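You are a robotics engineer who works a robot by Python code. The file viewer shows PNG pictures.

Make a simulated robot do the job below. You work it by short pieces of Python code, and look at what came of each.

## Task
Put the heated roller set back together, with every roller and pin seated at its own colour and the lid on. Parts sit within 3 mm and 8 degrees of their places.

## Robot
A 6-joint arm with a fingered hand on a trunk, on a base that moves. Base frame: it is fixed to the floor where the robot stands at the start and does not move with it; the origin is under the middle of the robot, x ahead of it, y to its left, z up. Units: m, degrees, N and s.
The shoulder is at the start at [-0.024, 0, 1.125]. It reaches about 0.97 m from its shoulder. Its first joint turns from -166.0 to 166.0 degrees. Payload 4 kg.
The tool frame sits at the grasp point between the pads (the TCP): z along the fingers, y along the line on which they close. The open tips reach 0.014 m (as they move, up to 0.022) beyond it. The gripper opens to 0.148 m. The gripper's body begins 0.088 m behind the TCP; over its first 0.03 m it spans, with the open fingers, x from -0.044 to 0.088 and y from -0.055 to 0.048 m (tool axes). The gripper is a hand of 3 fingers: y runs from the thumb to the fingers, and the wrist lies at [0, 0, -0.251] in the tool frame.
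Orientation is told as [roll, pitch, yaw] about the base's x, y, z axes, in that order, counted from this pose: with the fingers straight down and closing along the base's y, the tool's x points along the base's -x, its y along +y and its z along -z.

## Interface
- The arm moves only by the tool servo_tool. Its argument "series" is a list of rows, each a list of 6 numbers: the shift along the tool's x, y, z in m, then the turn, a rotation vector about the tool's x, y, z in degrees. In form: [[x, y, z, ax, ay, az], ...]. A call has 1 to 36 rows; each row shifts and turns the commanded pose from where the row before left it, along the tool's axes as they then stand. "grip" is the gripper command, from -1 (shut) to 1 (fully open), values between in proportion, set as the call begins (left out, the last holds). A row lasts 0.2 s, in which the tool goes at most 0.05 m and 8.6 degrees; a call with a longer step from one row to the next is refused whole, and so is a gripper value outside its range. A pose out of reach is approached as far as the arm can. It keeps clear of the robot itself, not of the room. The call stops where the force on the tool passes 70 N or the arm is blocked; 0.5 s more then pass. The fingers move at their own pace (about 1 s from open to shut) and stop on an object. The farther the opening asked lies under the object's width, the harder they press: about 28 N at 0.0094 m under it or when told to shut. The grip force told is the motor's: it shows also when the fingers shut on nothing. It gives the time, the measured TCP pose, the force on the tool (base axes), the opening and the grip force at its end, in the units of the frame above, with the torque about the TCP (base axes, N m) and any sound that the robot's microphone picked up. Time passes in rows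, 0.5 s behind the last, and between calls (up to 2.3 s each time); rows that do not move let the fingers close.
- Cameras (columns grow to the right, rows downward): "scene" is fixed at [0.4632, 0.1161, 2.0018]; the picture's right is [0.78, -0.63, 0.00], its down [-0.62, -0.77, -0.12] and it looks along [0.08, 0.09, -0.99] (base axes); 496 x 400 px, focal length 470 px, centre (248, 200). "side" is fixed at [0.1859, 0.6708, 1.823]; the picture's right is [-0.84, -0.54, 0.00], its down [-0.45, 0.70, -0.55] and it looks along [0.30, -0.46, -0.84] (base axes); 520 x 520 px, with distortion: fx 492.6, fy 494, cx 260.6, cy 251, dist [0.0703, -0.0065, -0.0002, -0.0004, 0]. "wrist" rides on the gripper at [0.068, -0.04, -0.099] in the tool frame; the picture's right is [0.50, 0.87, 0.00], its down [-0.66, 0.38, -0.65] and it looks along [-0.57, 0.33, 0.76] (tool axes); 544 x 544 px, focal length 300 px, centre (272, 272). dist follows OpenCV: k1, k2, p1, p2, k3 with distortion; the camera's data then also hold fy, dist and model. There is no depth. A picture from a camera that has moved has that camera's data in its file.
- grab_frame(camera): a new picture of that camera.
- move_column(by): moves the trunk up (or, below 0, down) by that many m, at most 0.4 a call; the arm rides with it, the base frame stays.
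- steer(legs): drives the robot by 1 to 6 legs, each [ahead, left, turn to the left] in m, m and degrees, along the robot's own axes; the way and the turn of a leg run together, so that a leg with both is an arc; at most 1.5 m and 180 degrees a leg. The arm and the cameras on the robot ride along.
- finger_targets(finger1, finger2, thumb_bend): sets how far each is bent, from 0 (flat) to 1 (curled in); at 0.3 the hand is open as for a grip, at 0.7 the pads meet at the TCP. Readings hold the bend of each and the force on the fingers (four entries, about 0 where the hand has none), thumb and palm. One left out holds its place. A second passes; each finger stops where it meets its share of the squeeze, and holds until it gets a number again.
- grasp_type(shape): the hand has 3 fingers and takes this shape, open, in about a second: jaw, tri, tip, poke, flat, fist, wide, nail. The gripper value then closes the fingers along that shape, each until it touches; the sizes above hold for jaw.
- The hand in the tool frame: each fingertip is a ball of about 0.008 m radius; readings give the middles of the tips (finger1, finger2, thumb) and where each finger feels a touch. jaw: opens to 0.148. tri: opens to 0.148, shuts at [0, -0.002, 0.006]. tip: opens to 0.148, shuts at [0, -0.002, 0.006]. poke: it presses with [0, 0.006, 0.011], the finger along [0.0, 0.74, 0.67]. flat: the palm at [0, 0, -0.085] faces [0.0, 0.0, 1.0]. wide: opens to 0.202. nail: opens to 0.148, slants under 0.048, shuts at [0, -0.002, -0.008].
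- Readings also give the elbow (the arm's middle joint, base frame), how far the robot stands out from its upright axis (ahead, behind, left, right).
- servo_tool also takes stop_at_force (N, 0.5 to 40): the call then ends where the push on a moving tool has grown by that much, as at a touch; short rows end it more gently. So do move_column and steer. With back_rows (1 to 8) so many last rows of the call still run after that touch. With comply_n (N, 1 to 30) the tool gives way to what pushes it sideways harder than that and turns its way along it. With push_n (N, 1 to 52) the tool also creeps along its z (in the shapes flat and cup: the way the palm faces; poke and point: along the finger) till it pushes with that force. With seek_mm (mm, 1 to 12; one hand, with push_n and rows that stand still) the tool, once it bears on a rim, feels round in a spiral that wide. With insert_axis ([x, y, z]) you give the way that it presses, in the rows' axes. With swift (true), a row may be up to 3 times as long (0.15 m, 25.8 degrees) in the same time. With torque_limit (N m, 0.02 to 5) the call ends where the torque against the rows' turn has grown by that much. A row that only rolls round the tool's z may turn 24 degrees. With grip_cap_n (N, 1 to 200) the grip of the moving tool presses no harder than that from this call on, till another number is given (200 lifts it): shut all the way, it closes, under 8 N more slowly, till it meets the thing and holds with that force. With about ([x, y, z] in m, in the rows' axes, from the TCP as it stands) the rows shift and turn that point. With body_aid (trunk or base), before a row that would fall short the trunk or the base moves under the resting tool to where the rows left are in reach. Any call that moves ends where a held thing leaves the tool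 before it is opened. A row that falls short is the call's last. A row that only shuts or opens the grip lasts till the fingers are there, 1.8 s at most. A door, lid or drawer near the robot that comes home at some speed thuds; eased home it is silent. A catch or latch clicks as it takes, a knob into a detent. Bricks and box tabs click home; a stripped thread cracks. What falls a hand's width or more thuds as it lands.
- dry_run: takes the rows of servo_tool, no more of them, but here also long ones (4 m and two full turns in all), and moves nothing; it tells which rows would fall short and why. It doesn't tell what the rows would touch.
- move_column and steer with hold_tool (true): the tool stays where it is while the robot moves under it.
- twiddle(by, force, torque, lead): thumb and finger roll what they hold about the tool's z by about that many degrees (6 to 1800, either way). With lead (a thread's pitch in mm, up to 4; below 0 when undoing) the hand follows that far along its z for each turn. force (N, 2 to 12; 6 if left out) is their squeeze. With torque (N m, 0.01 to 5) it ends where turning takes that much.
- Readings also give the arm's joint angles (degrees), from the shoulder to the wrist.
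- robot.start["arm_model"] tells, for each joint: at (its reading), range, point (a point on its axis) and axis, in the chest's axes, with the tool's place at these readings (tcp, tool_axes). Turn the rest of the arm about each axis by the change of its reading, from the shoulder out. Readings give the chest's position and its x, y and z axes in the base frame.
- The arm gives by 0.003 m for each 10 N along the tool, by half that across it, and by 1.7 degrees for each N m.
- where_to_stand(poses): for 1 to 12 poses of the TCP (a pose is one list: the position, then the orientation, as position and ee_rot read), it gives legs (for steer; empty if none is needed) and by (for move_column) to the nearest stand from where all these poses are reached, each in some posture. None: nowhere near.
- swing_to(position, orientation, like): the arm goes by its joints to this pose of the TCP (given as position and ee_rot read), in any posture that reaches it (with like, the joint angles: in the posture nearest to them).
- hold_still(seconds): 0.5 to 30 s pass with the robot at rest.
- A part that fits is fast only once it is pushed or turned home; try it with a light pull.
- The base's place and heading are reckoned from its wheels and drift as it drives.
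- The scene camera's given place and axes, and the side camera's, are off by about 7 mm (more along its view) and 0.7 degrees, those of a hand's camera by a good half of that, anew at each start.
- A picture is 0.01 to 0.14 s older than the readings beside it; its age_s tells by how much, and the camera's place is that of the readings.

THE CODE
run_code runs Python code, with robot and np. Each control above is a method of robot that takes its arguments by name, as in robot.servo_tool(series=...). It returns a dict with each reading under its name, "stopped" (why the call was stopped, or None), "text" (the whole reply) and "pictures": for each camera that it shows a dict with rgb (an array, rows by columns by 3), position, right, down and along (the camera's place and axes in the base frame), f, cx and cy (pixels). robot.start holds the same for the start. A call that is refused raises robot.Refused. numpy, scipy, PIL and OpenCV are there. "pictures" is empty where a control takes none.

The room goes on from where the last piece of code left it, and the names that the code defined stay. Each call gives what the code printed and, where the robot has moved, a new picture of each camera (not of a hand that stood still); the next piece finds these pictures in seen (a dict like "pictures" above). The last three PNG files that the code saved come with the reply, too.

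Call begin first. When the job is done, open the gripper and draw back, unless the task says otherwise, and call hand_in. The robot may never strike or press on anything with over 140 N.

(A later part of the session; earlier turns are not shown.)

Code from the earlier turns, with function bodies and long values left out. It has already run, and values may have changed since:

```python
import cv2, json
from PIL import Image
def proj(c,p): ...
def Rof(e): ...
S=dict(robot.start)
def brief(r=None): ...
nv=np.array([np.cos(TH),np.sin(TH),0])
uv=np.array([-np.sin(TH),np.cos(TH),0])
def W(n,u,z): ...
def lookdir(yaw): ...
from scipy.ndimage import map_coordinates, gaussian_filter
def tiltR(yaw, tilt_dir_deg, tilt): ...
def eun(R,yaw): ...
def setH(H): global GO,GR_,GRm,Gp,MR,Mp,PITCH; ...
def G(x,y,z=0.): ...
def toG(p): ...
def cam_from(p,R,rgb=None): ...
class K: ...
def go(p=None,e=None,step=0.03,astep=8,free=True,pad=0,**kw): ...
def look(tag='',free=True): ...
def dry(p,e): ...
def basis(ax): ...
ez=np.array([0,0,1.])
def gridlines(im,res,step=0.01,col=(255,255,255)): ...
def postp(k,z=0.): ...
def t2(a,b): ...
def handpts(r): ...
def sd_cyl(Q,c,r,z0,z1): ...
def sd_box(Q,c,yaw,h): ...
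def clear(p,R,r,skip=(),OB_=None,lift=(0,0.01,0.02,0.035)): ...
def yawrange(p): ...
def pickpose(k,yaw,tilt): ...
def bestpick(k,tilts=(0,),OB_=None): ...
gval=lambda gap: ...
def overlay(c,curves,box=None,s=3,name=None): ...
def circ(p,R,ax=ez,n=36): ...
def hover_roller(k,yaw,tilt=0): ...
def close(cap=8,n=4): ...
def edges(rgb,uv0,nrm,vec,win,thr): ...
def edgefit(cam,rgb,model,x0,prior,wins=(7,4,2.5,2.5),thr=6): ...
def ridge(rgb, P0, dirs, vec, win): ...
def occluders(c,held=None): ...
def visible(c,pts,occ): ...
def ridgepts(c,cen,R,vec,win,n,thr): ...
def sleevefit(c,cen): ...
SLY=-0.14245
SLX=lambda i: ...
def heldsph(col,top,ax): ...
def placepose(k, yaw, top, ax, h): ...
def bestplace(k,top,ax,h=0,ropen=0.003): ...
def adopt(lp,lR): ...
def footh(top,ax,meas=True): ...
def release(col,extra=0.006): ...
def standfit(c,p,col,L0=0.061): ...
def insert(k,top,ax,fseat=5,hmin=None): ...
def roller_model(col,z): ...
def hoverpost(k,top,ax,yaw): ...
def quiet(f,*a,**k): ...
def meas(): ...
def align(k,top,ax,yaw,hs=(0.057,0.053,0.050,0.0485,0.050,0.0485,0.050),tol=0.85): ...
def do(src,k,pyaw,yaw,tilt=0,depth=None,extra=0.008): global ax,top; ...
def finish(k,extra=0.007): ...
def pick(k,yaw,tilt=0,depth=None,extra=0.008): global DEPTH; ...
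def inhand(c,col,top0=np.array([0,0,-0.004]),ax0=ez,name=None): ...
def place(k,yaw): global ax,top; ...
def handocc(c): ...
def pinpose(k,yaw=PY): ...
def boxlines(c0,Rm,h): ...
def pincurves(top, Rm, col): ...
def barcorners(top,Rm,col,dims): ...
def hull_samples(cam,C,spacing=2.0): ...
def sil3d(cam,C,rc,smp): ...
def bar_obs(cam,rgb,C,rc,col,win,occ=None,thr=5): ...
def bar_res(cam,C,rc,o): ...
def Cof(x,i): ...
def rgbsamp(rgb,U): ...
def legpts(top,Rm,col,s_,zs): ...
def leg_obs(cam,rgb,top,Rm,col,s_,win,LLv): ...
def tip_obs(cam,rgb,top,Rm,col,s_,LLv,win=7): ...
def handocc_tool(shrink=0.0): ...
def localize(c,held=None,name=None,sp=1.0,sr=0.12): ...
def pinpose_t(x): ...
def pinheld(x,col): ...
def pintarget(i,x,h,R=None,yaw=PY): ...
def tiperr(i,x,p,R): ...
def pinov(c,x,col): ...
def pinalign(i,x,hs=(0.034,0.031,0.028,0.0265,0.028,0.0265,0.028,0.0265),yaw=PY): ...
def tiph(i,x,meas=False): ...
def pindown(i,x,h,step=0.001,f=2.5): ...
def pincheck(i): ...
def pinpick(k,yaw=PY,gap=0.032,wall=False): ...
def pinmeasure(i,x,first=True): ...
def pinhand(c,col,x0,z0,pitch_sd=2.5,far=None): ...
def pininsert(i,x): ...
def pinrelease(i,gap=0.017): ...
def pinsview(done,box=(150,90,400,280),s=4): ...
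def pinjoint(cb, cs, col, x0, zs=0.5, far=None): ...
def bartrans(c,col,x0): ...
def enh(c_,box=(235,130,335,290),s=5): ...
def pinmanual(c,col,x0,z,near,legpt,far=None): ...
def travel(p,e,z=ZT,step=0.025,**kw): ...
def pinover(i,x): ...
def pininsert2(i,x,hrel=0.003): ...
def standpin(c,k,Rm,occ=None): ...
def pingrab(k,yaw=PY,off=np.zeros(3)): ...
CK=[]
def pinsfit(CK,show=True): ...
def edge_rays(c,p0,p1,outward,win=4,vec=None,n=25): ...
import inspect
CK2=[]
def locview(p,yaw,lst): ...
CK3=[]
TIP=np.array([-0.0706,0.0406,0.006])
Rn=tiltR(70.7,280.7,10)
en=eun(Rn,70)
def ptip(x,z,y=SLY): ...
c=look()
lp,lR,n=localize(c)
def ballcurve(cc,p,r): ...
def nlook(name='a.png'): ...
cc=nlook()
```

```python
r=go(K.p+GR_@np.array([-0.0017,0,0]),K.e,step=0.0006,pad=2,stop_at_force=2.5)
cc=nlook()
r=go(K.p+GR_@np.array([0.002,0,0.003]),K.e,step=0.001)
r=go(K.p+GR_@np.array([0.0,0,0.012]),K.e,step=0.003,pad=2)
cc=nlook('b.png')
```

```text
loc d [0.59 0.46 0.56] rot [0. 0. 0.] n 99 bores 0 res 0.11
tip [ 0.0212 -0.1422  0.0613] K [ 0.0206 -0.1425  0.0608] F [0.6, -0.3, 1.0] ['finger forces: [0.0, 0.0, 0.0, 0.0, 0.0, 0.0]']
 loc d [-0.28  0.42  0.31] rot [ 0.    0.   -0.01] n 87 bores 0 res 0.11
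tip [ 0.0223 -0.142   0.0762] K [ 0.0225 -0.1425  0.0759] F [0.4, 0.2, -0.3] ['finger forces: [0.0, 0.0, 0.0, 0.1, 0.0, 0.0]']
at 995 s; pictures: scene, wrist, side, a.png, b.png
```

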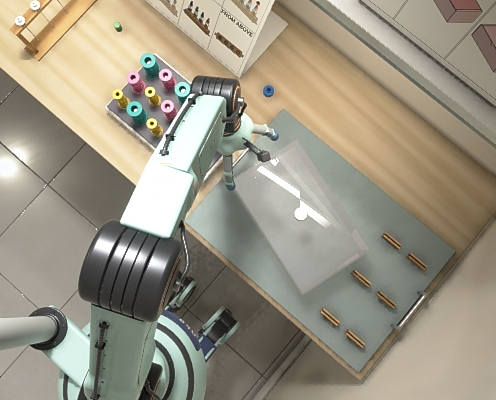

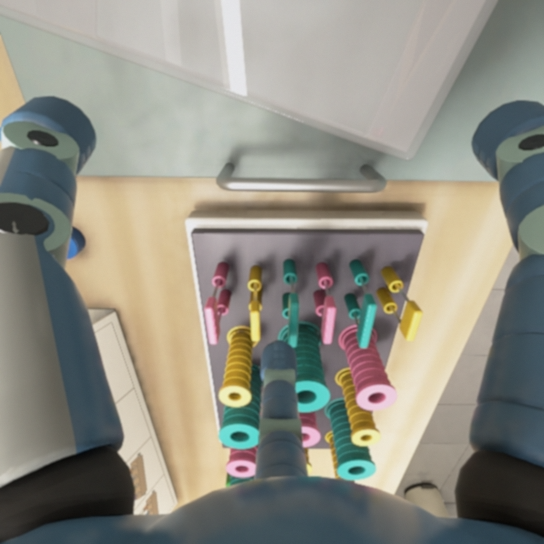

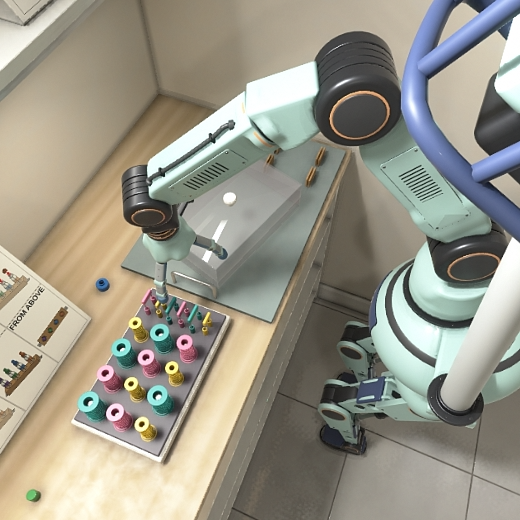

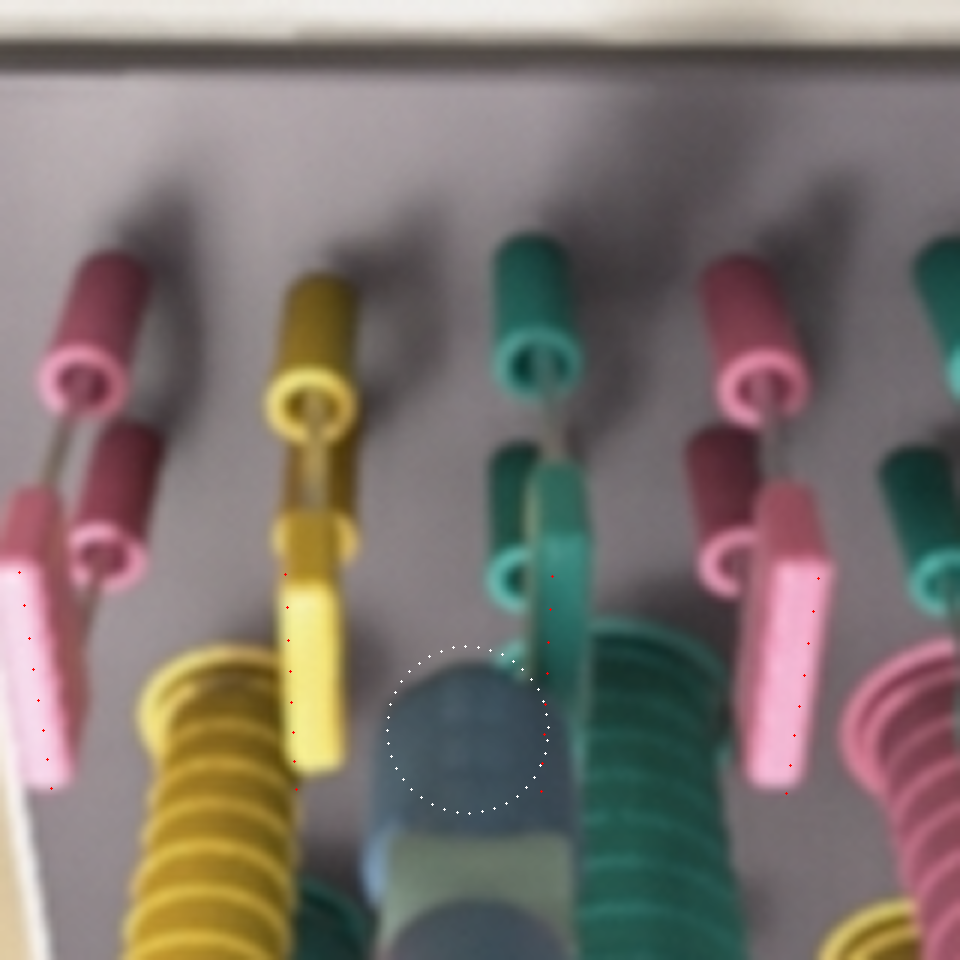

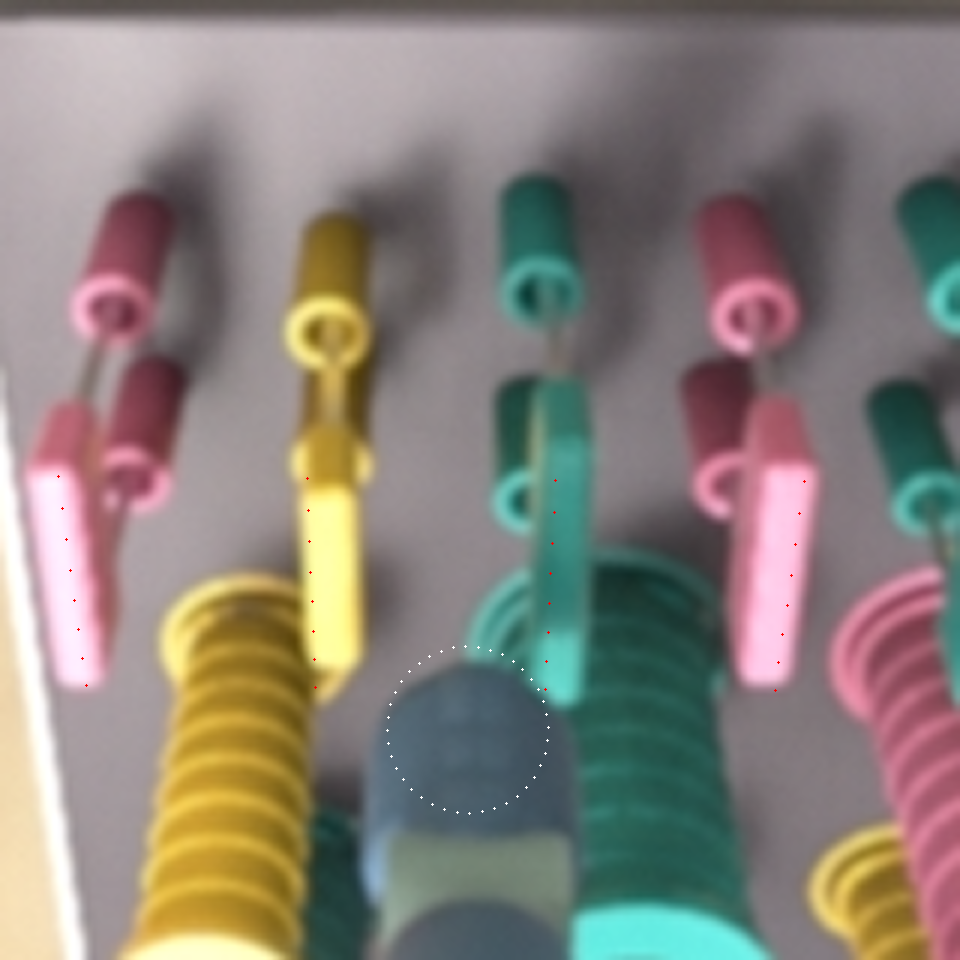

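```python
ccn=cc
r=go(K.p+ez*0.02,K.e,step=0.01)
CK4=[]
for (x,y,yaw,z) in [(0.02,-0.16,70,0.115),(-0.03,-0.16,70,0.115),(-0.04,-0.125,70,0.12),(0.04,-0.125,70,0.12)]:
    locview(G(x,y,z),yaw,CK4)
CK4.append(ccn)
o=pinsfit(CK4)
o=pinsfit(CK4+CK3+CK2+CK)
```

```text
loc d [-0.32 -0.46 -0.26] rot [-0.03 -0.01  0.07] n 85 bores 2 res 0.13
 loc d [ 0.05 -0.25 -0.44] rot [-0.01 -0.02  0.05] n 83 bores 2 res 0.17
 loc d [-0.47  0.16  0.96] rot [ 0.02 -0.01  0.03] n 49 bores 3 res 0.15
 loc d [ 0.23 -0.41 -0.29] rot [ 0.02 -0.   -0.  ] n 79 bores 3 res 0.11
0 Y top dx,dy,dz,yaw [-2.39 -0.8   1.91 -0.49] [2, 3] 0.14
1 T top dx,dy,dz,yaw [ 1.98  0.16  1.52 -0.1 ] [1, 2, 3, 4] 0.22
2 P top dx,dy,dz,yaw [ 1.55 -0.93  2.77 -0.51] [1, 2, 3, 4] 0.21
3 T top dx,dy,dz,yaw [-1.39 -0.16  1.91 -0.17] [0, 2, 3] 0.21
4 Y top dx,dy,dz,yaw [-2.24  0.24  2.72 -0.21] [2, 3] 0.16
5 P top dx,dy,dz,yaw [ 1.52  0.79  1.83 -0.39] [2, 3, 4] 0.26
0 Y top dx,dy,dz,yaw [-2.4  -0.58  1.48 -0.65] [2, 3, 5, 6, 7, 12, 14, 15, 16, 17] 0.26
1 T top dx,dy,dz,yaw [ 2.    0.14  1.45 -0.06] [1, 2, 3, 4, 5, 6, 7, 9, 15, 16, 17] 0.25
2 P top dx,dy,dz,yaw [ 1.44 -0.79  2.54 -0.47] [1, 2, 3, 4, 5, 6, 7, 9, 14, 15, 16, 17] 0.27
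3 T top dx,dy,dz,yaw [ 3.09 -0.3   1.85 -0.02] [0, 2, 3, 5, 6, 7, 8, 9, 14, 15, 16] 0.3
4 Y top dx,dy,dz,yaw [-2.19  0.34  2.76 -0.05] [2, 3, 5, 6, 7, 10, 11, 12, 14, 15, 16, 17] 0.24
5 P top dx,dy,dz,yaw [ 1.41  0.69  1.64 -0.19] [2, 3, 4, 5, 6, 7, 10, 14, 15, 16] 0.16
at 1002 s; pictures: scene, wrist, side, a.png
```

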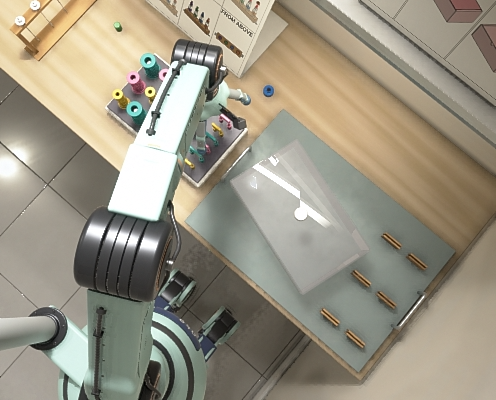

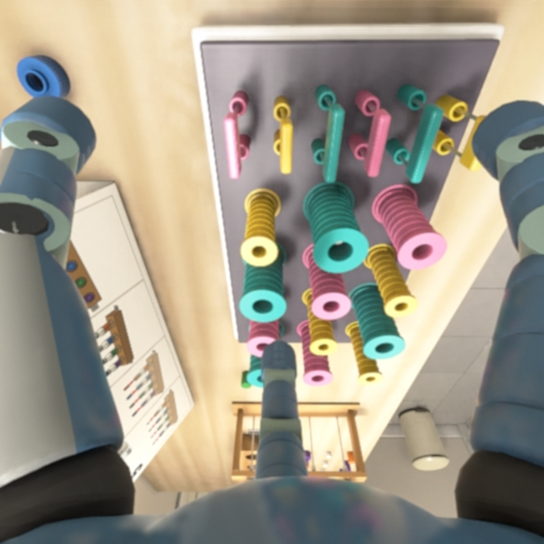

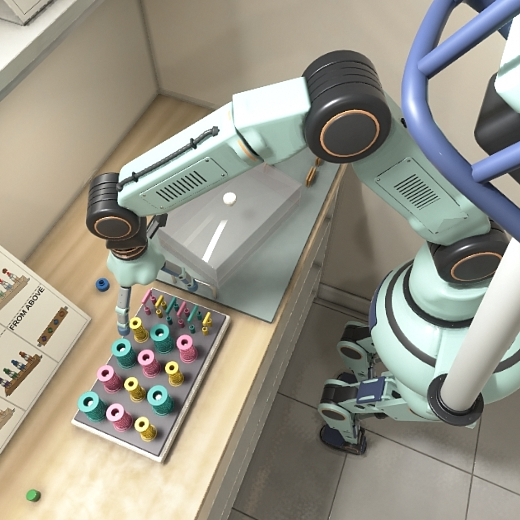

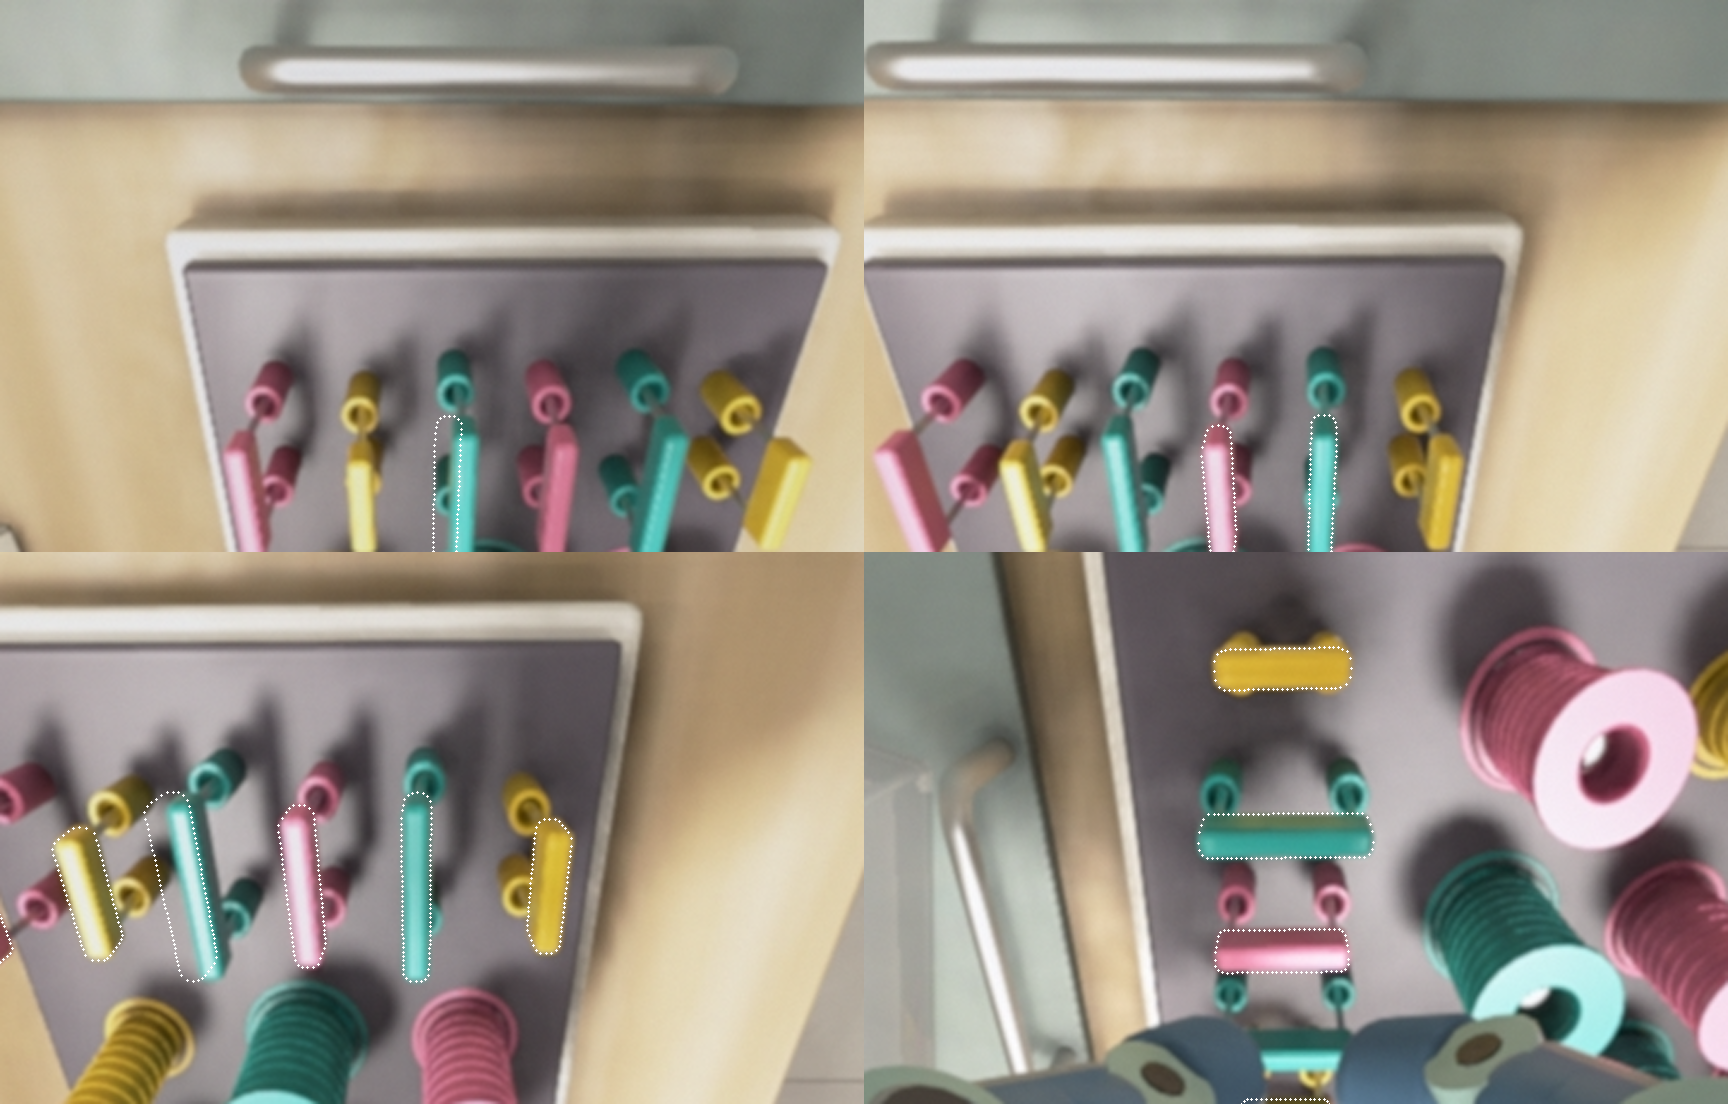

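```python
KN=W(0.6364,0.0072,0.965); print(KN, yawrange(KN))
LV=[]
def lview(p,yaw,step=0.025):
    r=go(p,yaw,step=step,astep=8,pad=1)
    if r['stopped']: raise Exception('stop')
    c=look(); LV.append(c); print(len(LV)-1,K.inn if hasattr(K,'inn') else None); return c
go([K.p[0],K.p[1],1.06],step=0.02)
# camera over the lid's left end, looking at the base; then round the knob
lview(KN*[1,1,0]+[0,0,1.06]+0.12*uv,70)
lview(KN*[1,1,0]+[0,0,1.06]-0.06*uv,53.4)
lview(KN*[1,1,0]+[0,0,1.06]-0.05*nv,-36.6)
lview(KN*[1,1,0]+[0,0,1.06]+0.06*uv,-126.6)
Image.fromarray(np.vstack([np.hstack([c['rgb'] for c in LV[:2]]),np.hstack([c['rgb'] for c in LV[2:4]])])).resize((1632,1632),Image.BICUBIC).save('a.png')
```

```text
[0.62485706 0.1208737  0.965     ] (np.float64(-245.33002528080974), np.float64(74.66997471919026))
0 (array([ 0.59352008, -0.50814111,  0.29261899]), array([0.20849551, 0.00518777, 0.0799103 ]))
1 (array([-0.52406732, -2.26388112,  0.63164463]), array([-0.15031396,  0.02217136,  0.03764843]))
2 (array([0.42341027, 1.55483676, 0.72895132]), array([-0.07210292,  0.14294877, -0.3584271 ]))
3 (array([-1.16913385,  0.78873335,  0.32079923]), array([-0.01103573, -0.12690919,  0.01378889]))
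at 1016 s; pictures: scene, wrist, side, a.png
```

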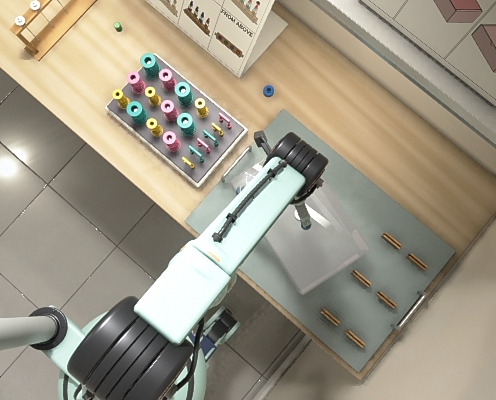

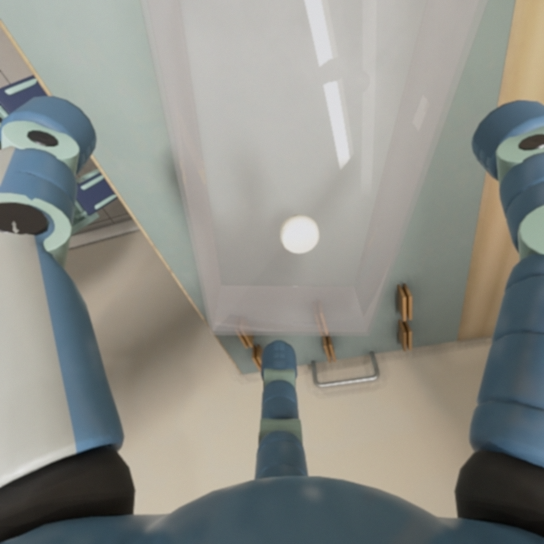

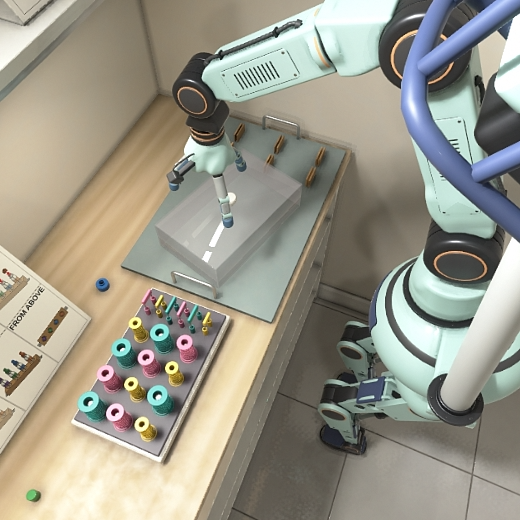

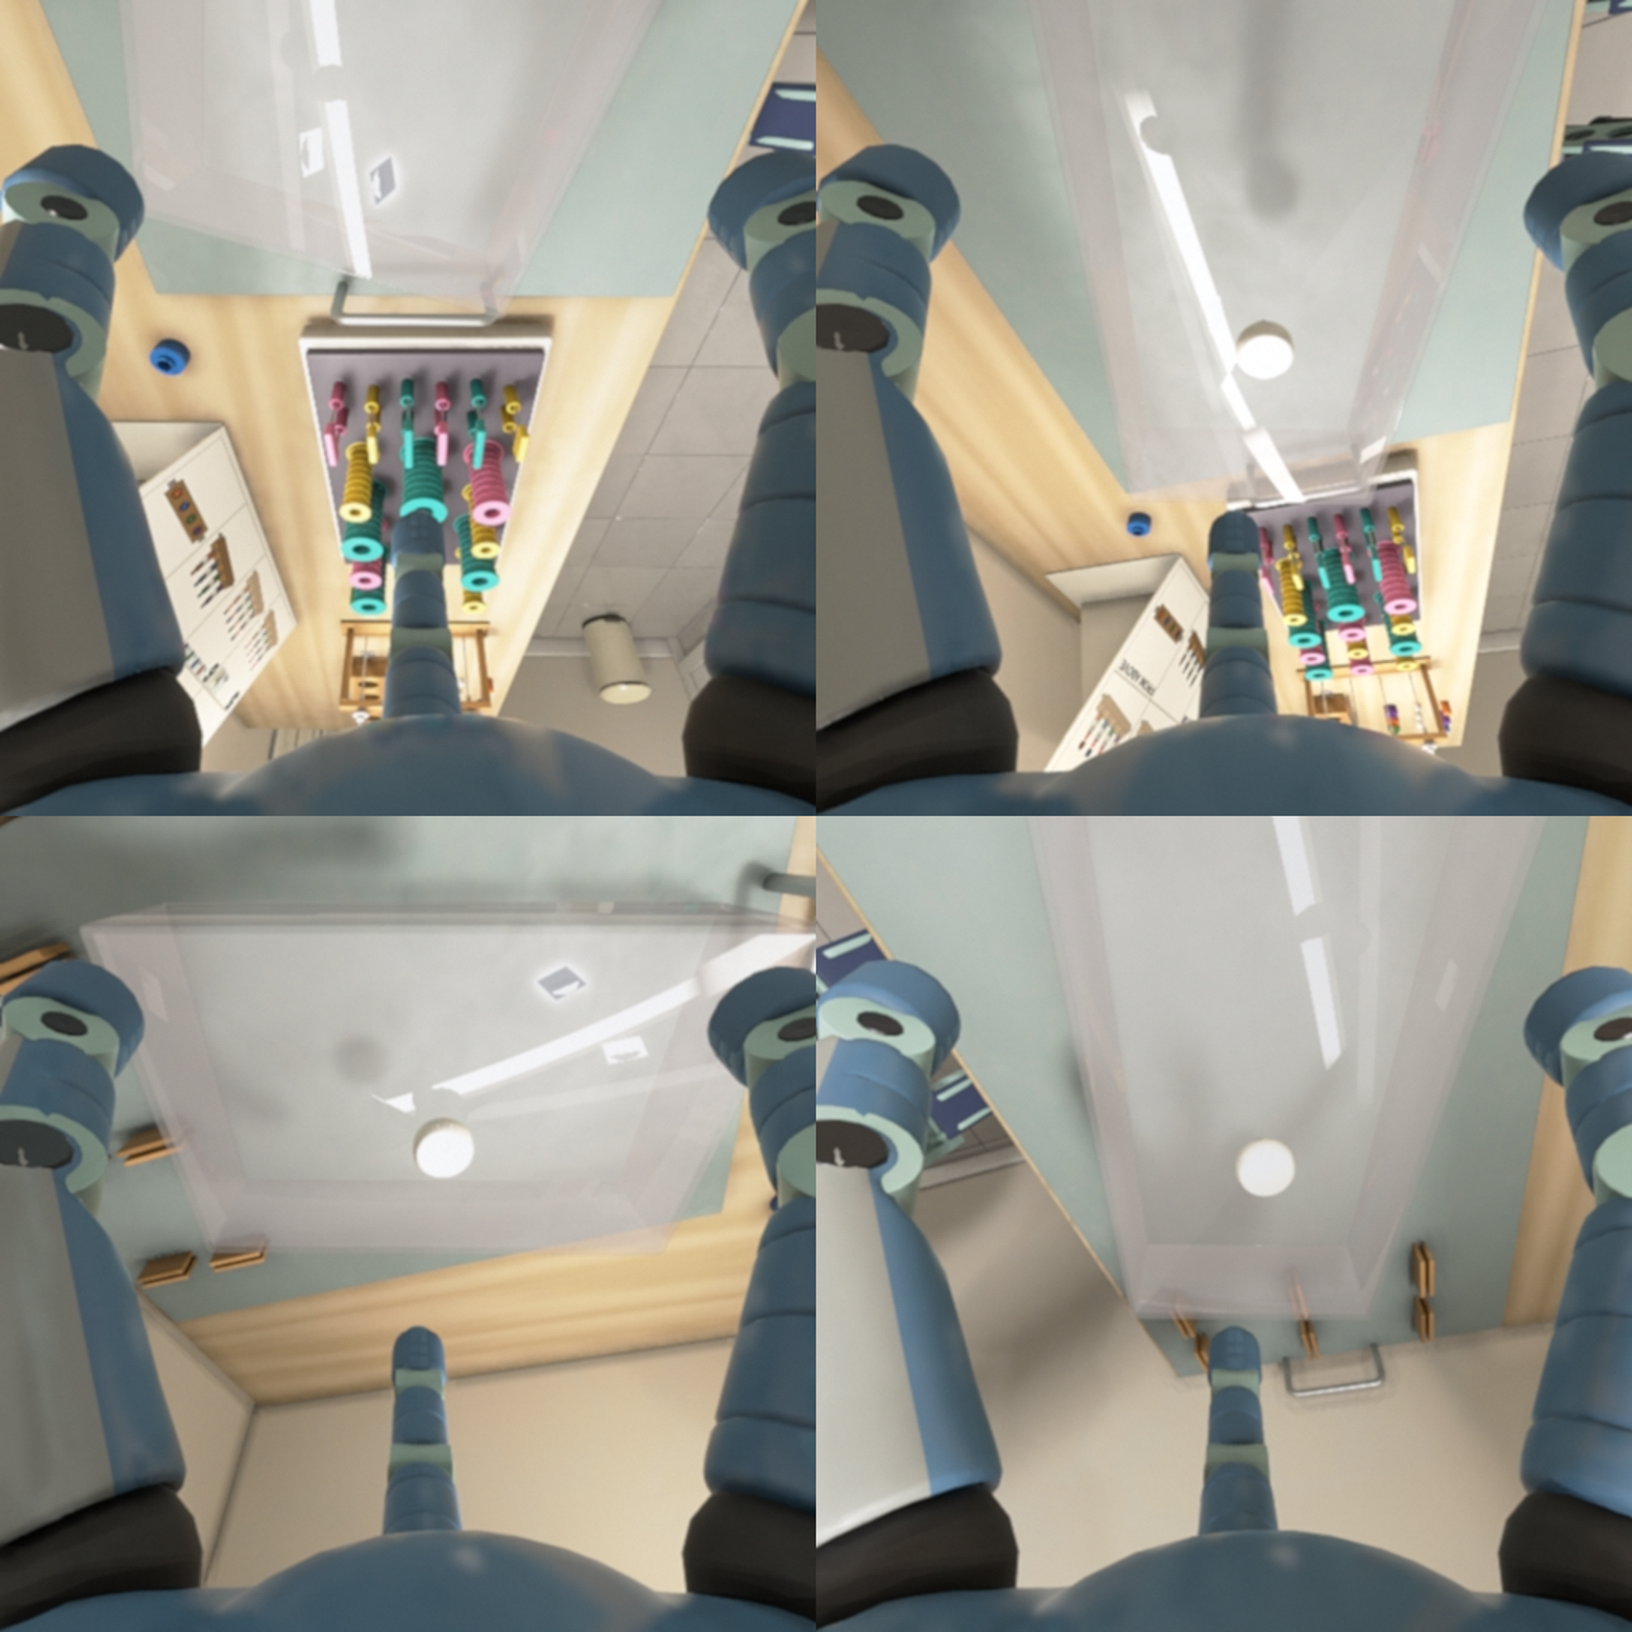

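```python
kxy=KN*[1,1,0]
lview(kxy+[0,0,1.0]-0.14*lookdir(-150),-126.6)
lview(kxy+[0,0,1.0]-0.02*lookdir(-126.6),-126.6)
lview(kxy+[0,0,1.0]-0.02*lookdir(-200),-200)
lview(kxy+[0,0,1.0]-0.02*lookdir(-36.6),-36.6)
lview(kxy+[0,0,1.0]-0.13*lookdir(-10),-36.6)
lview(kxy+[0,0,1.0]-0.02*lookdir(53.4),53.4)
ims=[]
for c in LV[1:]:
    u=proj(c,KN-ez*0.008)[0].astype(int); d=np.linalg.norm(KN-c['position']); h=int(0.035/d*300)
    im=np.pad(c['rgb'],((100,100),(100,100),(0,0)))[u[1]+100-h:u[1]+100+h,u[0]+100-h:u[0]+100+h]
    ims.append(cv2.resize(im,(480,480),interpolation=cv2.INTER_CUBIC)[::-1,::-1])
Image.fromarray(np.vstack([np.hstack(ims[i:i+3]) for i in (0,3,6)])).save('a.png')
```

```text
4 (array([ 0.07311018,  0.74902018, -1.40271989]), array([ 0.0608288 , -0.14136773,  0.13294073]))
5 (array([-0.58147627,  0.454231  ,  0.50083756]), array([-0.03596184, -0.20327833,  0.06961928]))
6 (array([ 0.60905516,  0.5037659 , -0.33478026]), array([0.19615632, 0.11284859, 0.05604493]))
7 (array([-0.83985835, -0.2589712 ,  0.80914349]), array([-0.10985946,  0.0078491 , -0.13206149]))
8 (array([-0.88489954,  0.27312153, -1.37651952]), array([ 0.1399857 , -0.02314965, -0.07344251]))
9 (array([ 1.5899406 , -1.85468724, -0.4035379 ]), array([-0.00024459,  0.01342566,  0.24107981]))
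at 1034 s; pictures: scene, wrist, side, a.png
```

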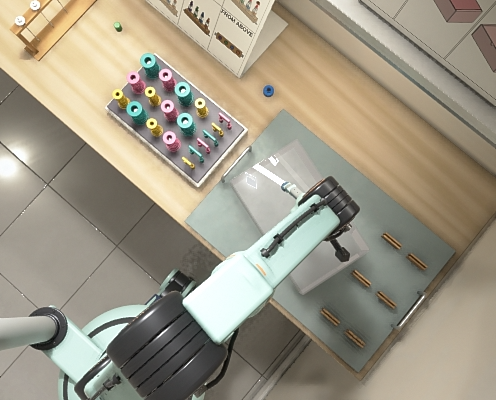

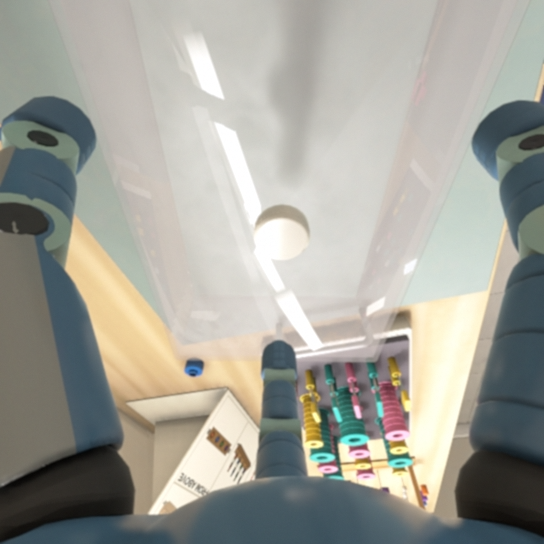

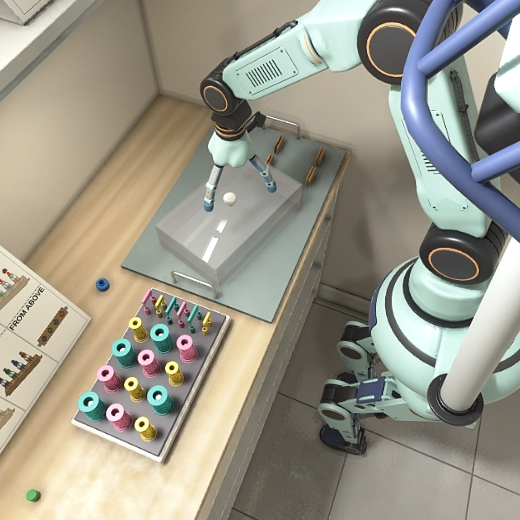

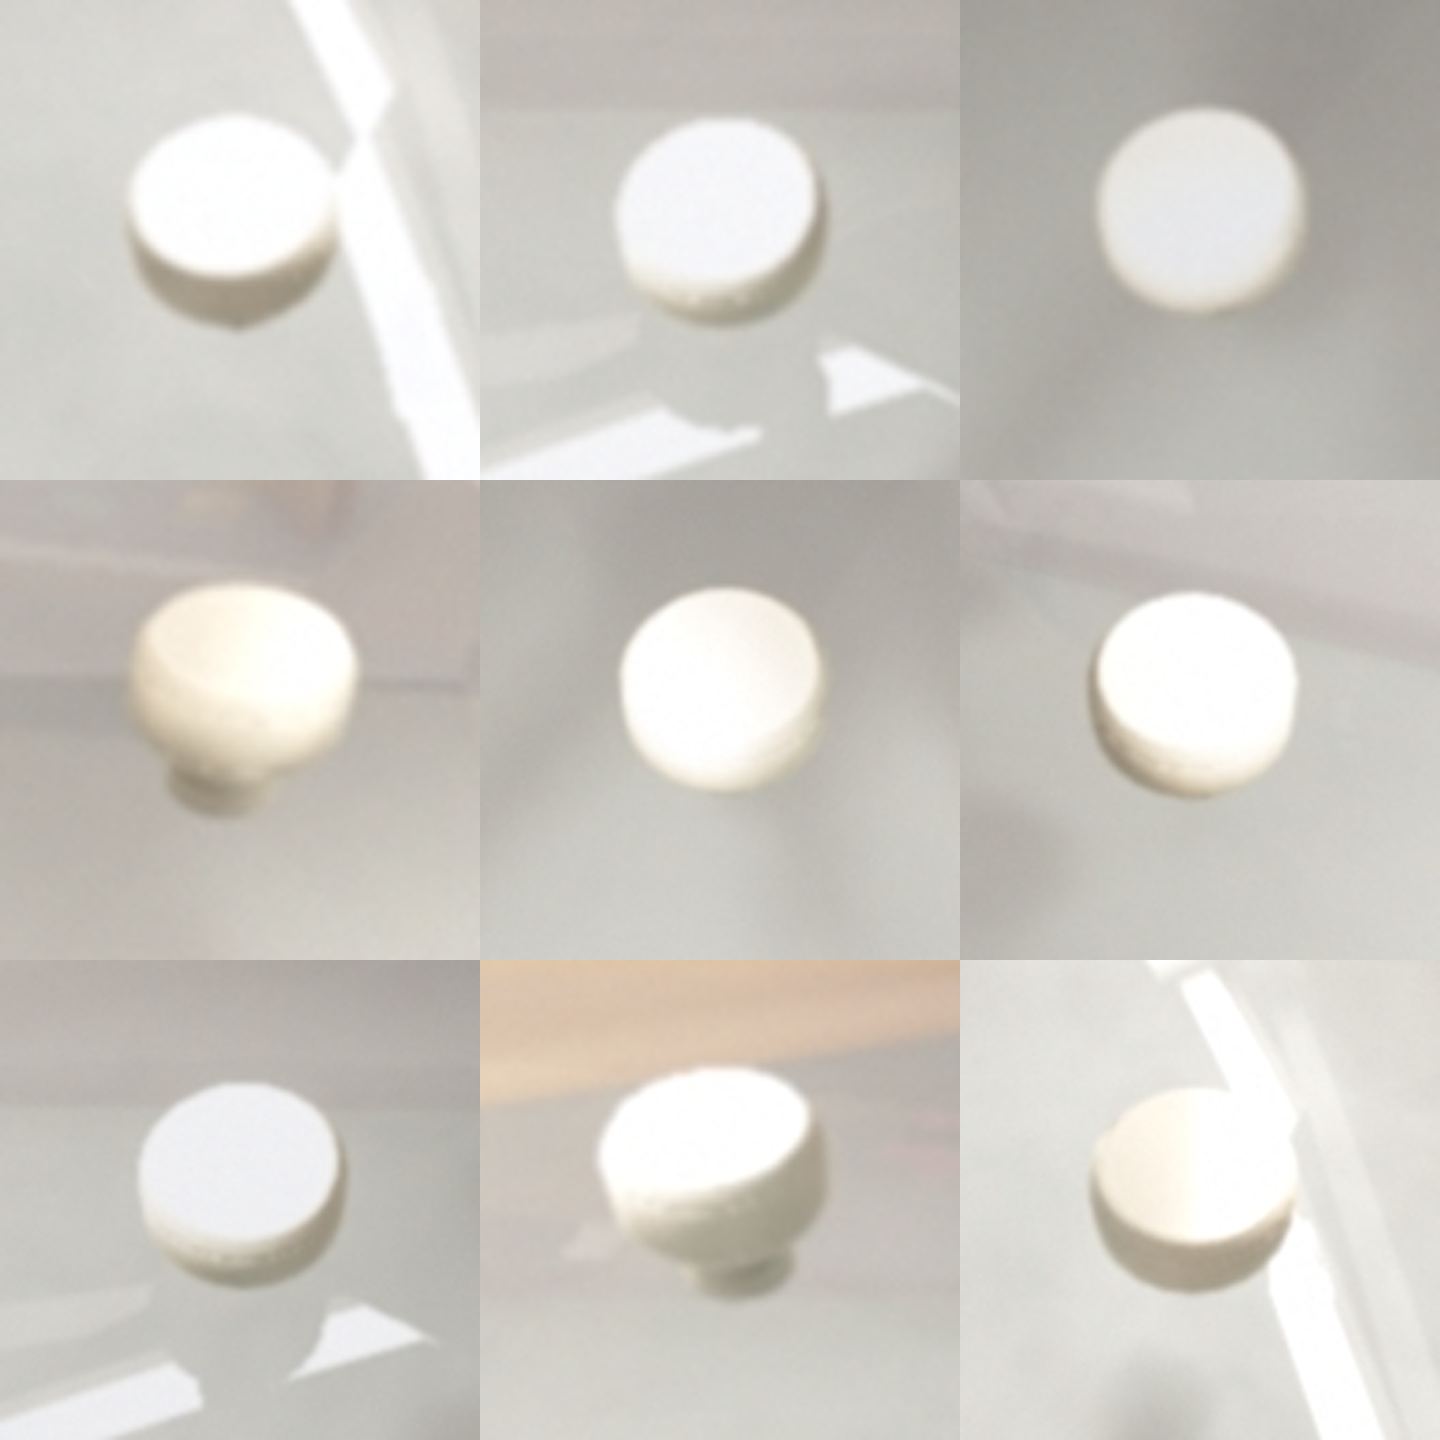

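```python
def chroma(rgb):
    g=gaussian_filter(rgb.astype(float),(0.8,0.8,0)); return (g[...,0]-g[...,1])/(g.mean(-1)+10)*200
def chimg(rgb,lo=-18,hi=12):
    v=np.clip((chroma(rgb)-lo)/(hi-lo),0,1); return np.repeat((v*255).astype(np.uint8)[...,None],3,-1)
def lidcorners(x):
    cx,cy,yaw,hw,hl,zt,zb=x[:7]; a=np.radians(yaw); ex=np.array([np.cos(a),np.sin(a),0]); ey=np.cross(ez,ex)
    return np.array([[cx,cy,z]+sx*hw*ex+sy*hl*ey for z in (zt,zb) for sx,sy in ((1,1),(1,-1),(-1,-1),(-1,1))])
LE=[(0,1),(1,2),(2,3),(3,0),(4,5),(5,6),(6,7),(7,4),(0,4),(1,5),(2,6),(3,7)]
def lidcurves(C,c,n=25):
    P_=np.concatenate([C[i]+(C[j]-C[i])*np.linspace(0,1,n)[:,None] for i,j in LE]); return P_[(P_-c['position'])@c['along']>0.03]
LX=np.array([KN[0],KN[1],-6.6,0.0905,0.149,0.942,0.863])
def showl(idx,LX,name='a.png',s=1.6,ch=True):
    ims=[]
    for i in idx:
        c=dict(LV[i]); 
        if ch: c['rgb']=chimg(c['rgb'])
        ims.append(overlay(c,[(lidcurves(lidcorners(LX),c),(255,0,0))],(0,0,544,420),s))
    Image.fromarray(np.vstack([np.hstack(ims[i:i+2]) for i in range(0,len(ims),2)])).save(name)
showl([0,1,2,3],LX); showl([4,6,7,8],LX,'b.png')
```

```text
at 1034 s; pictures: a.png, b.png
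```

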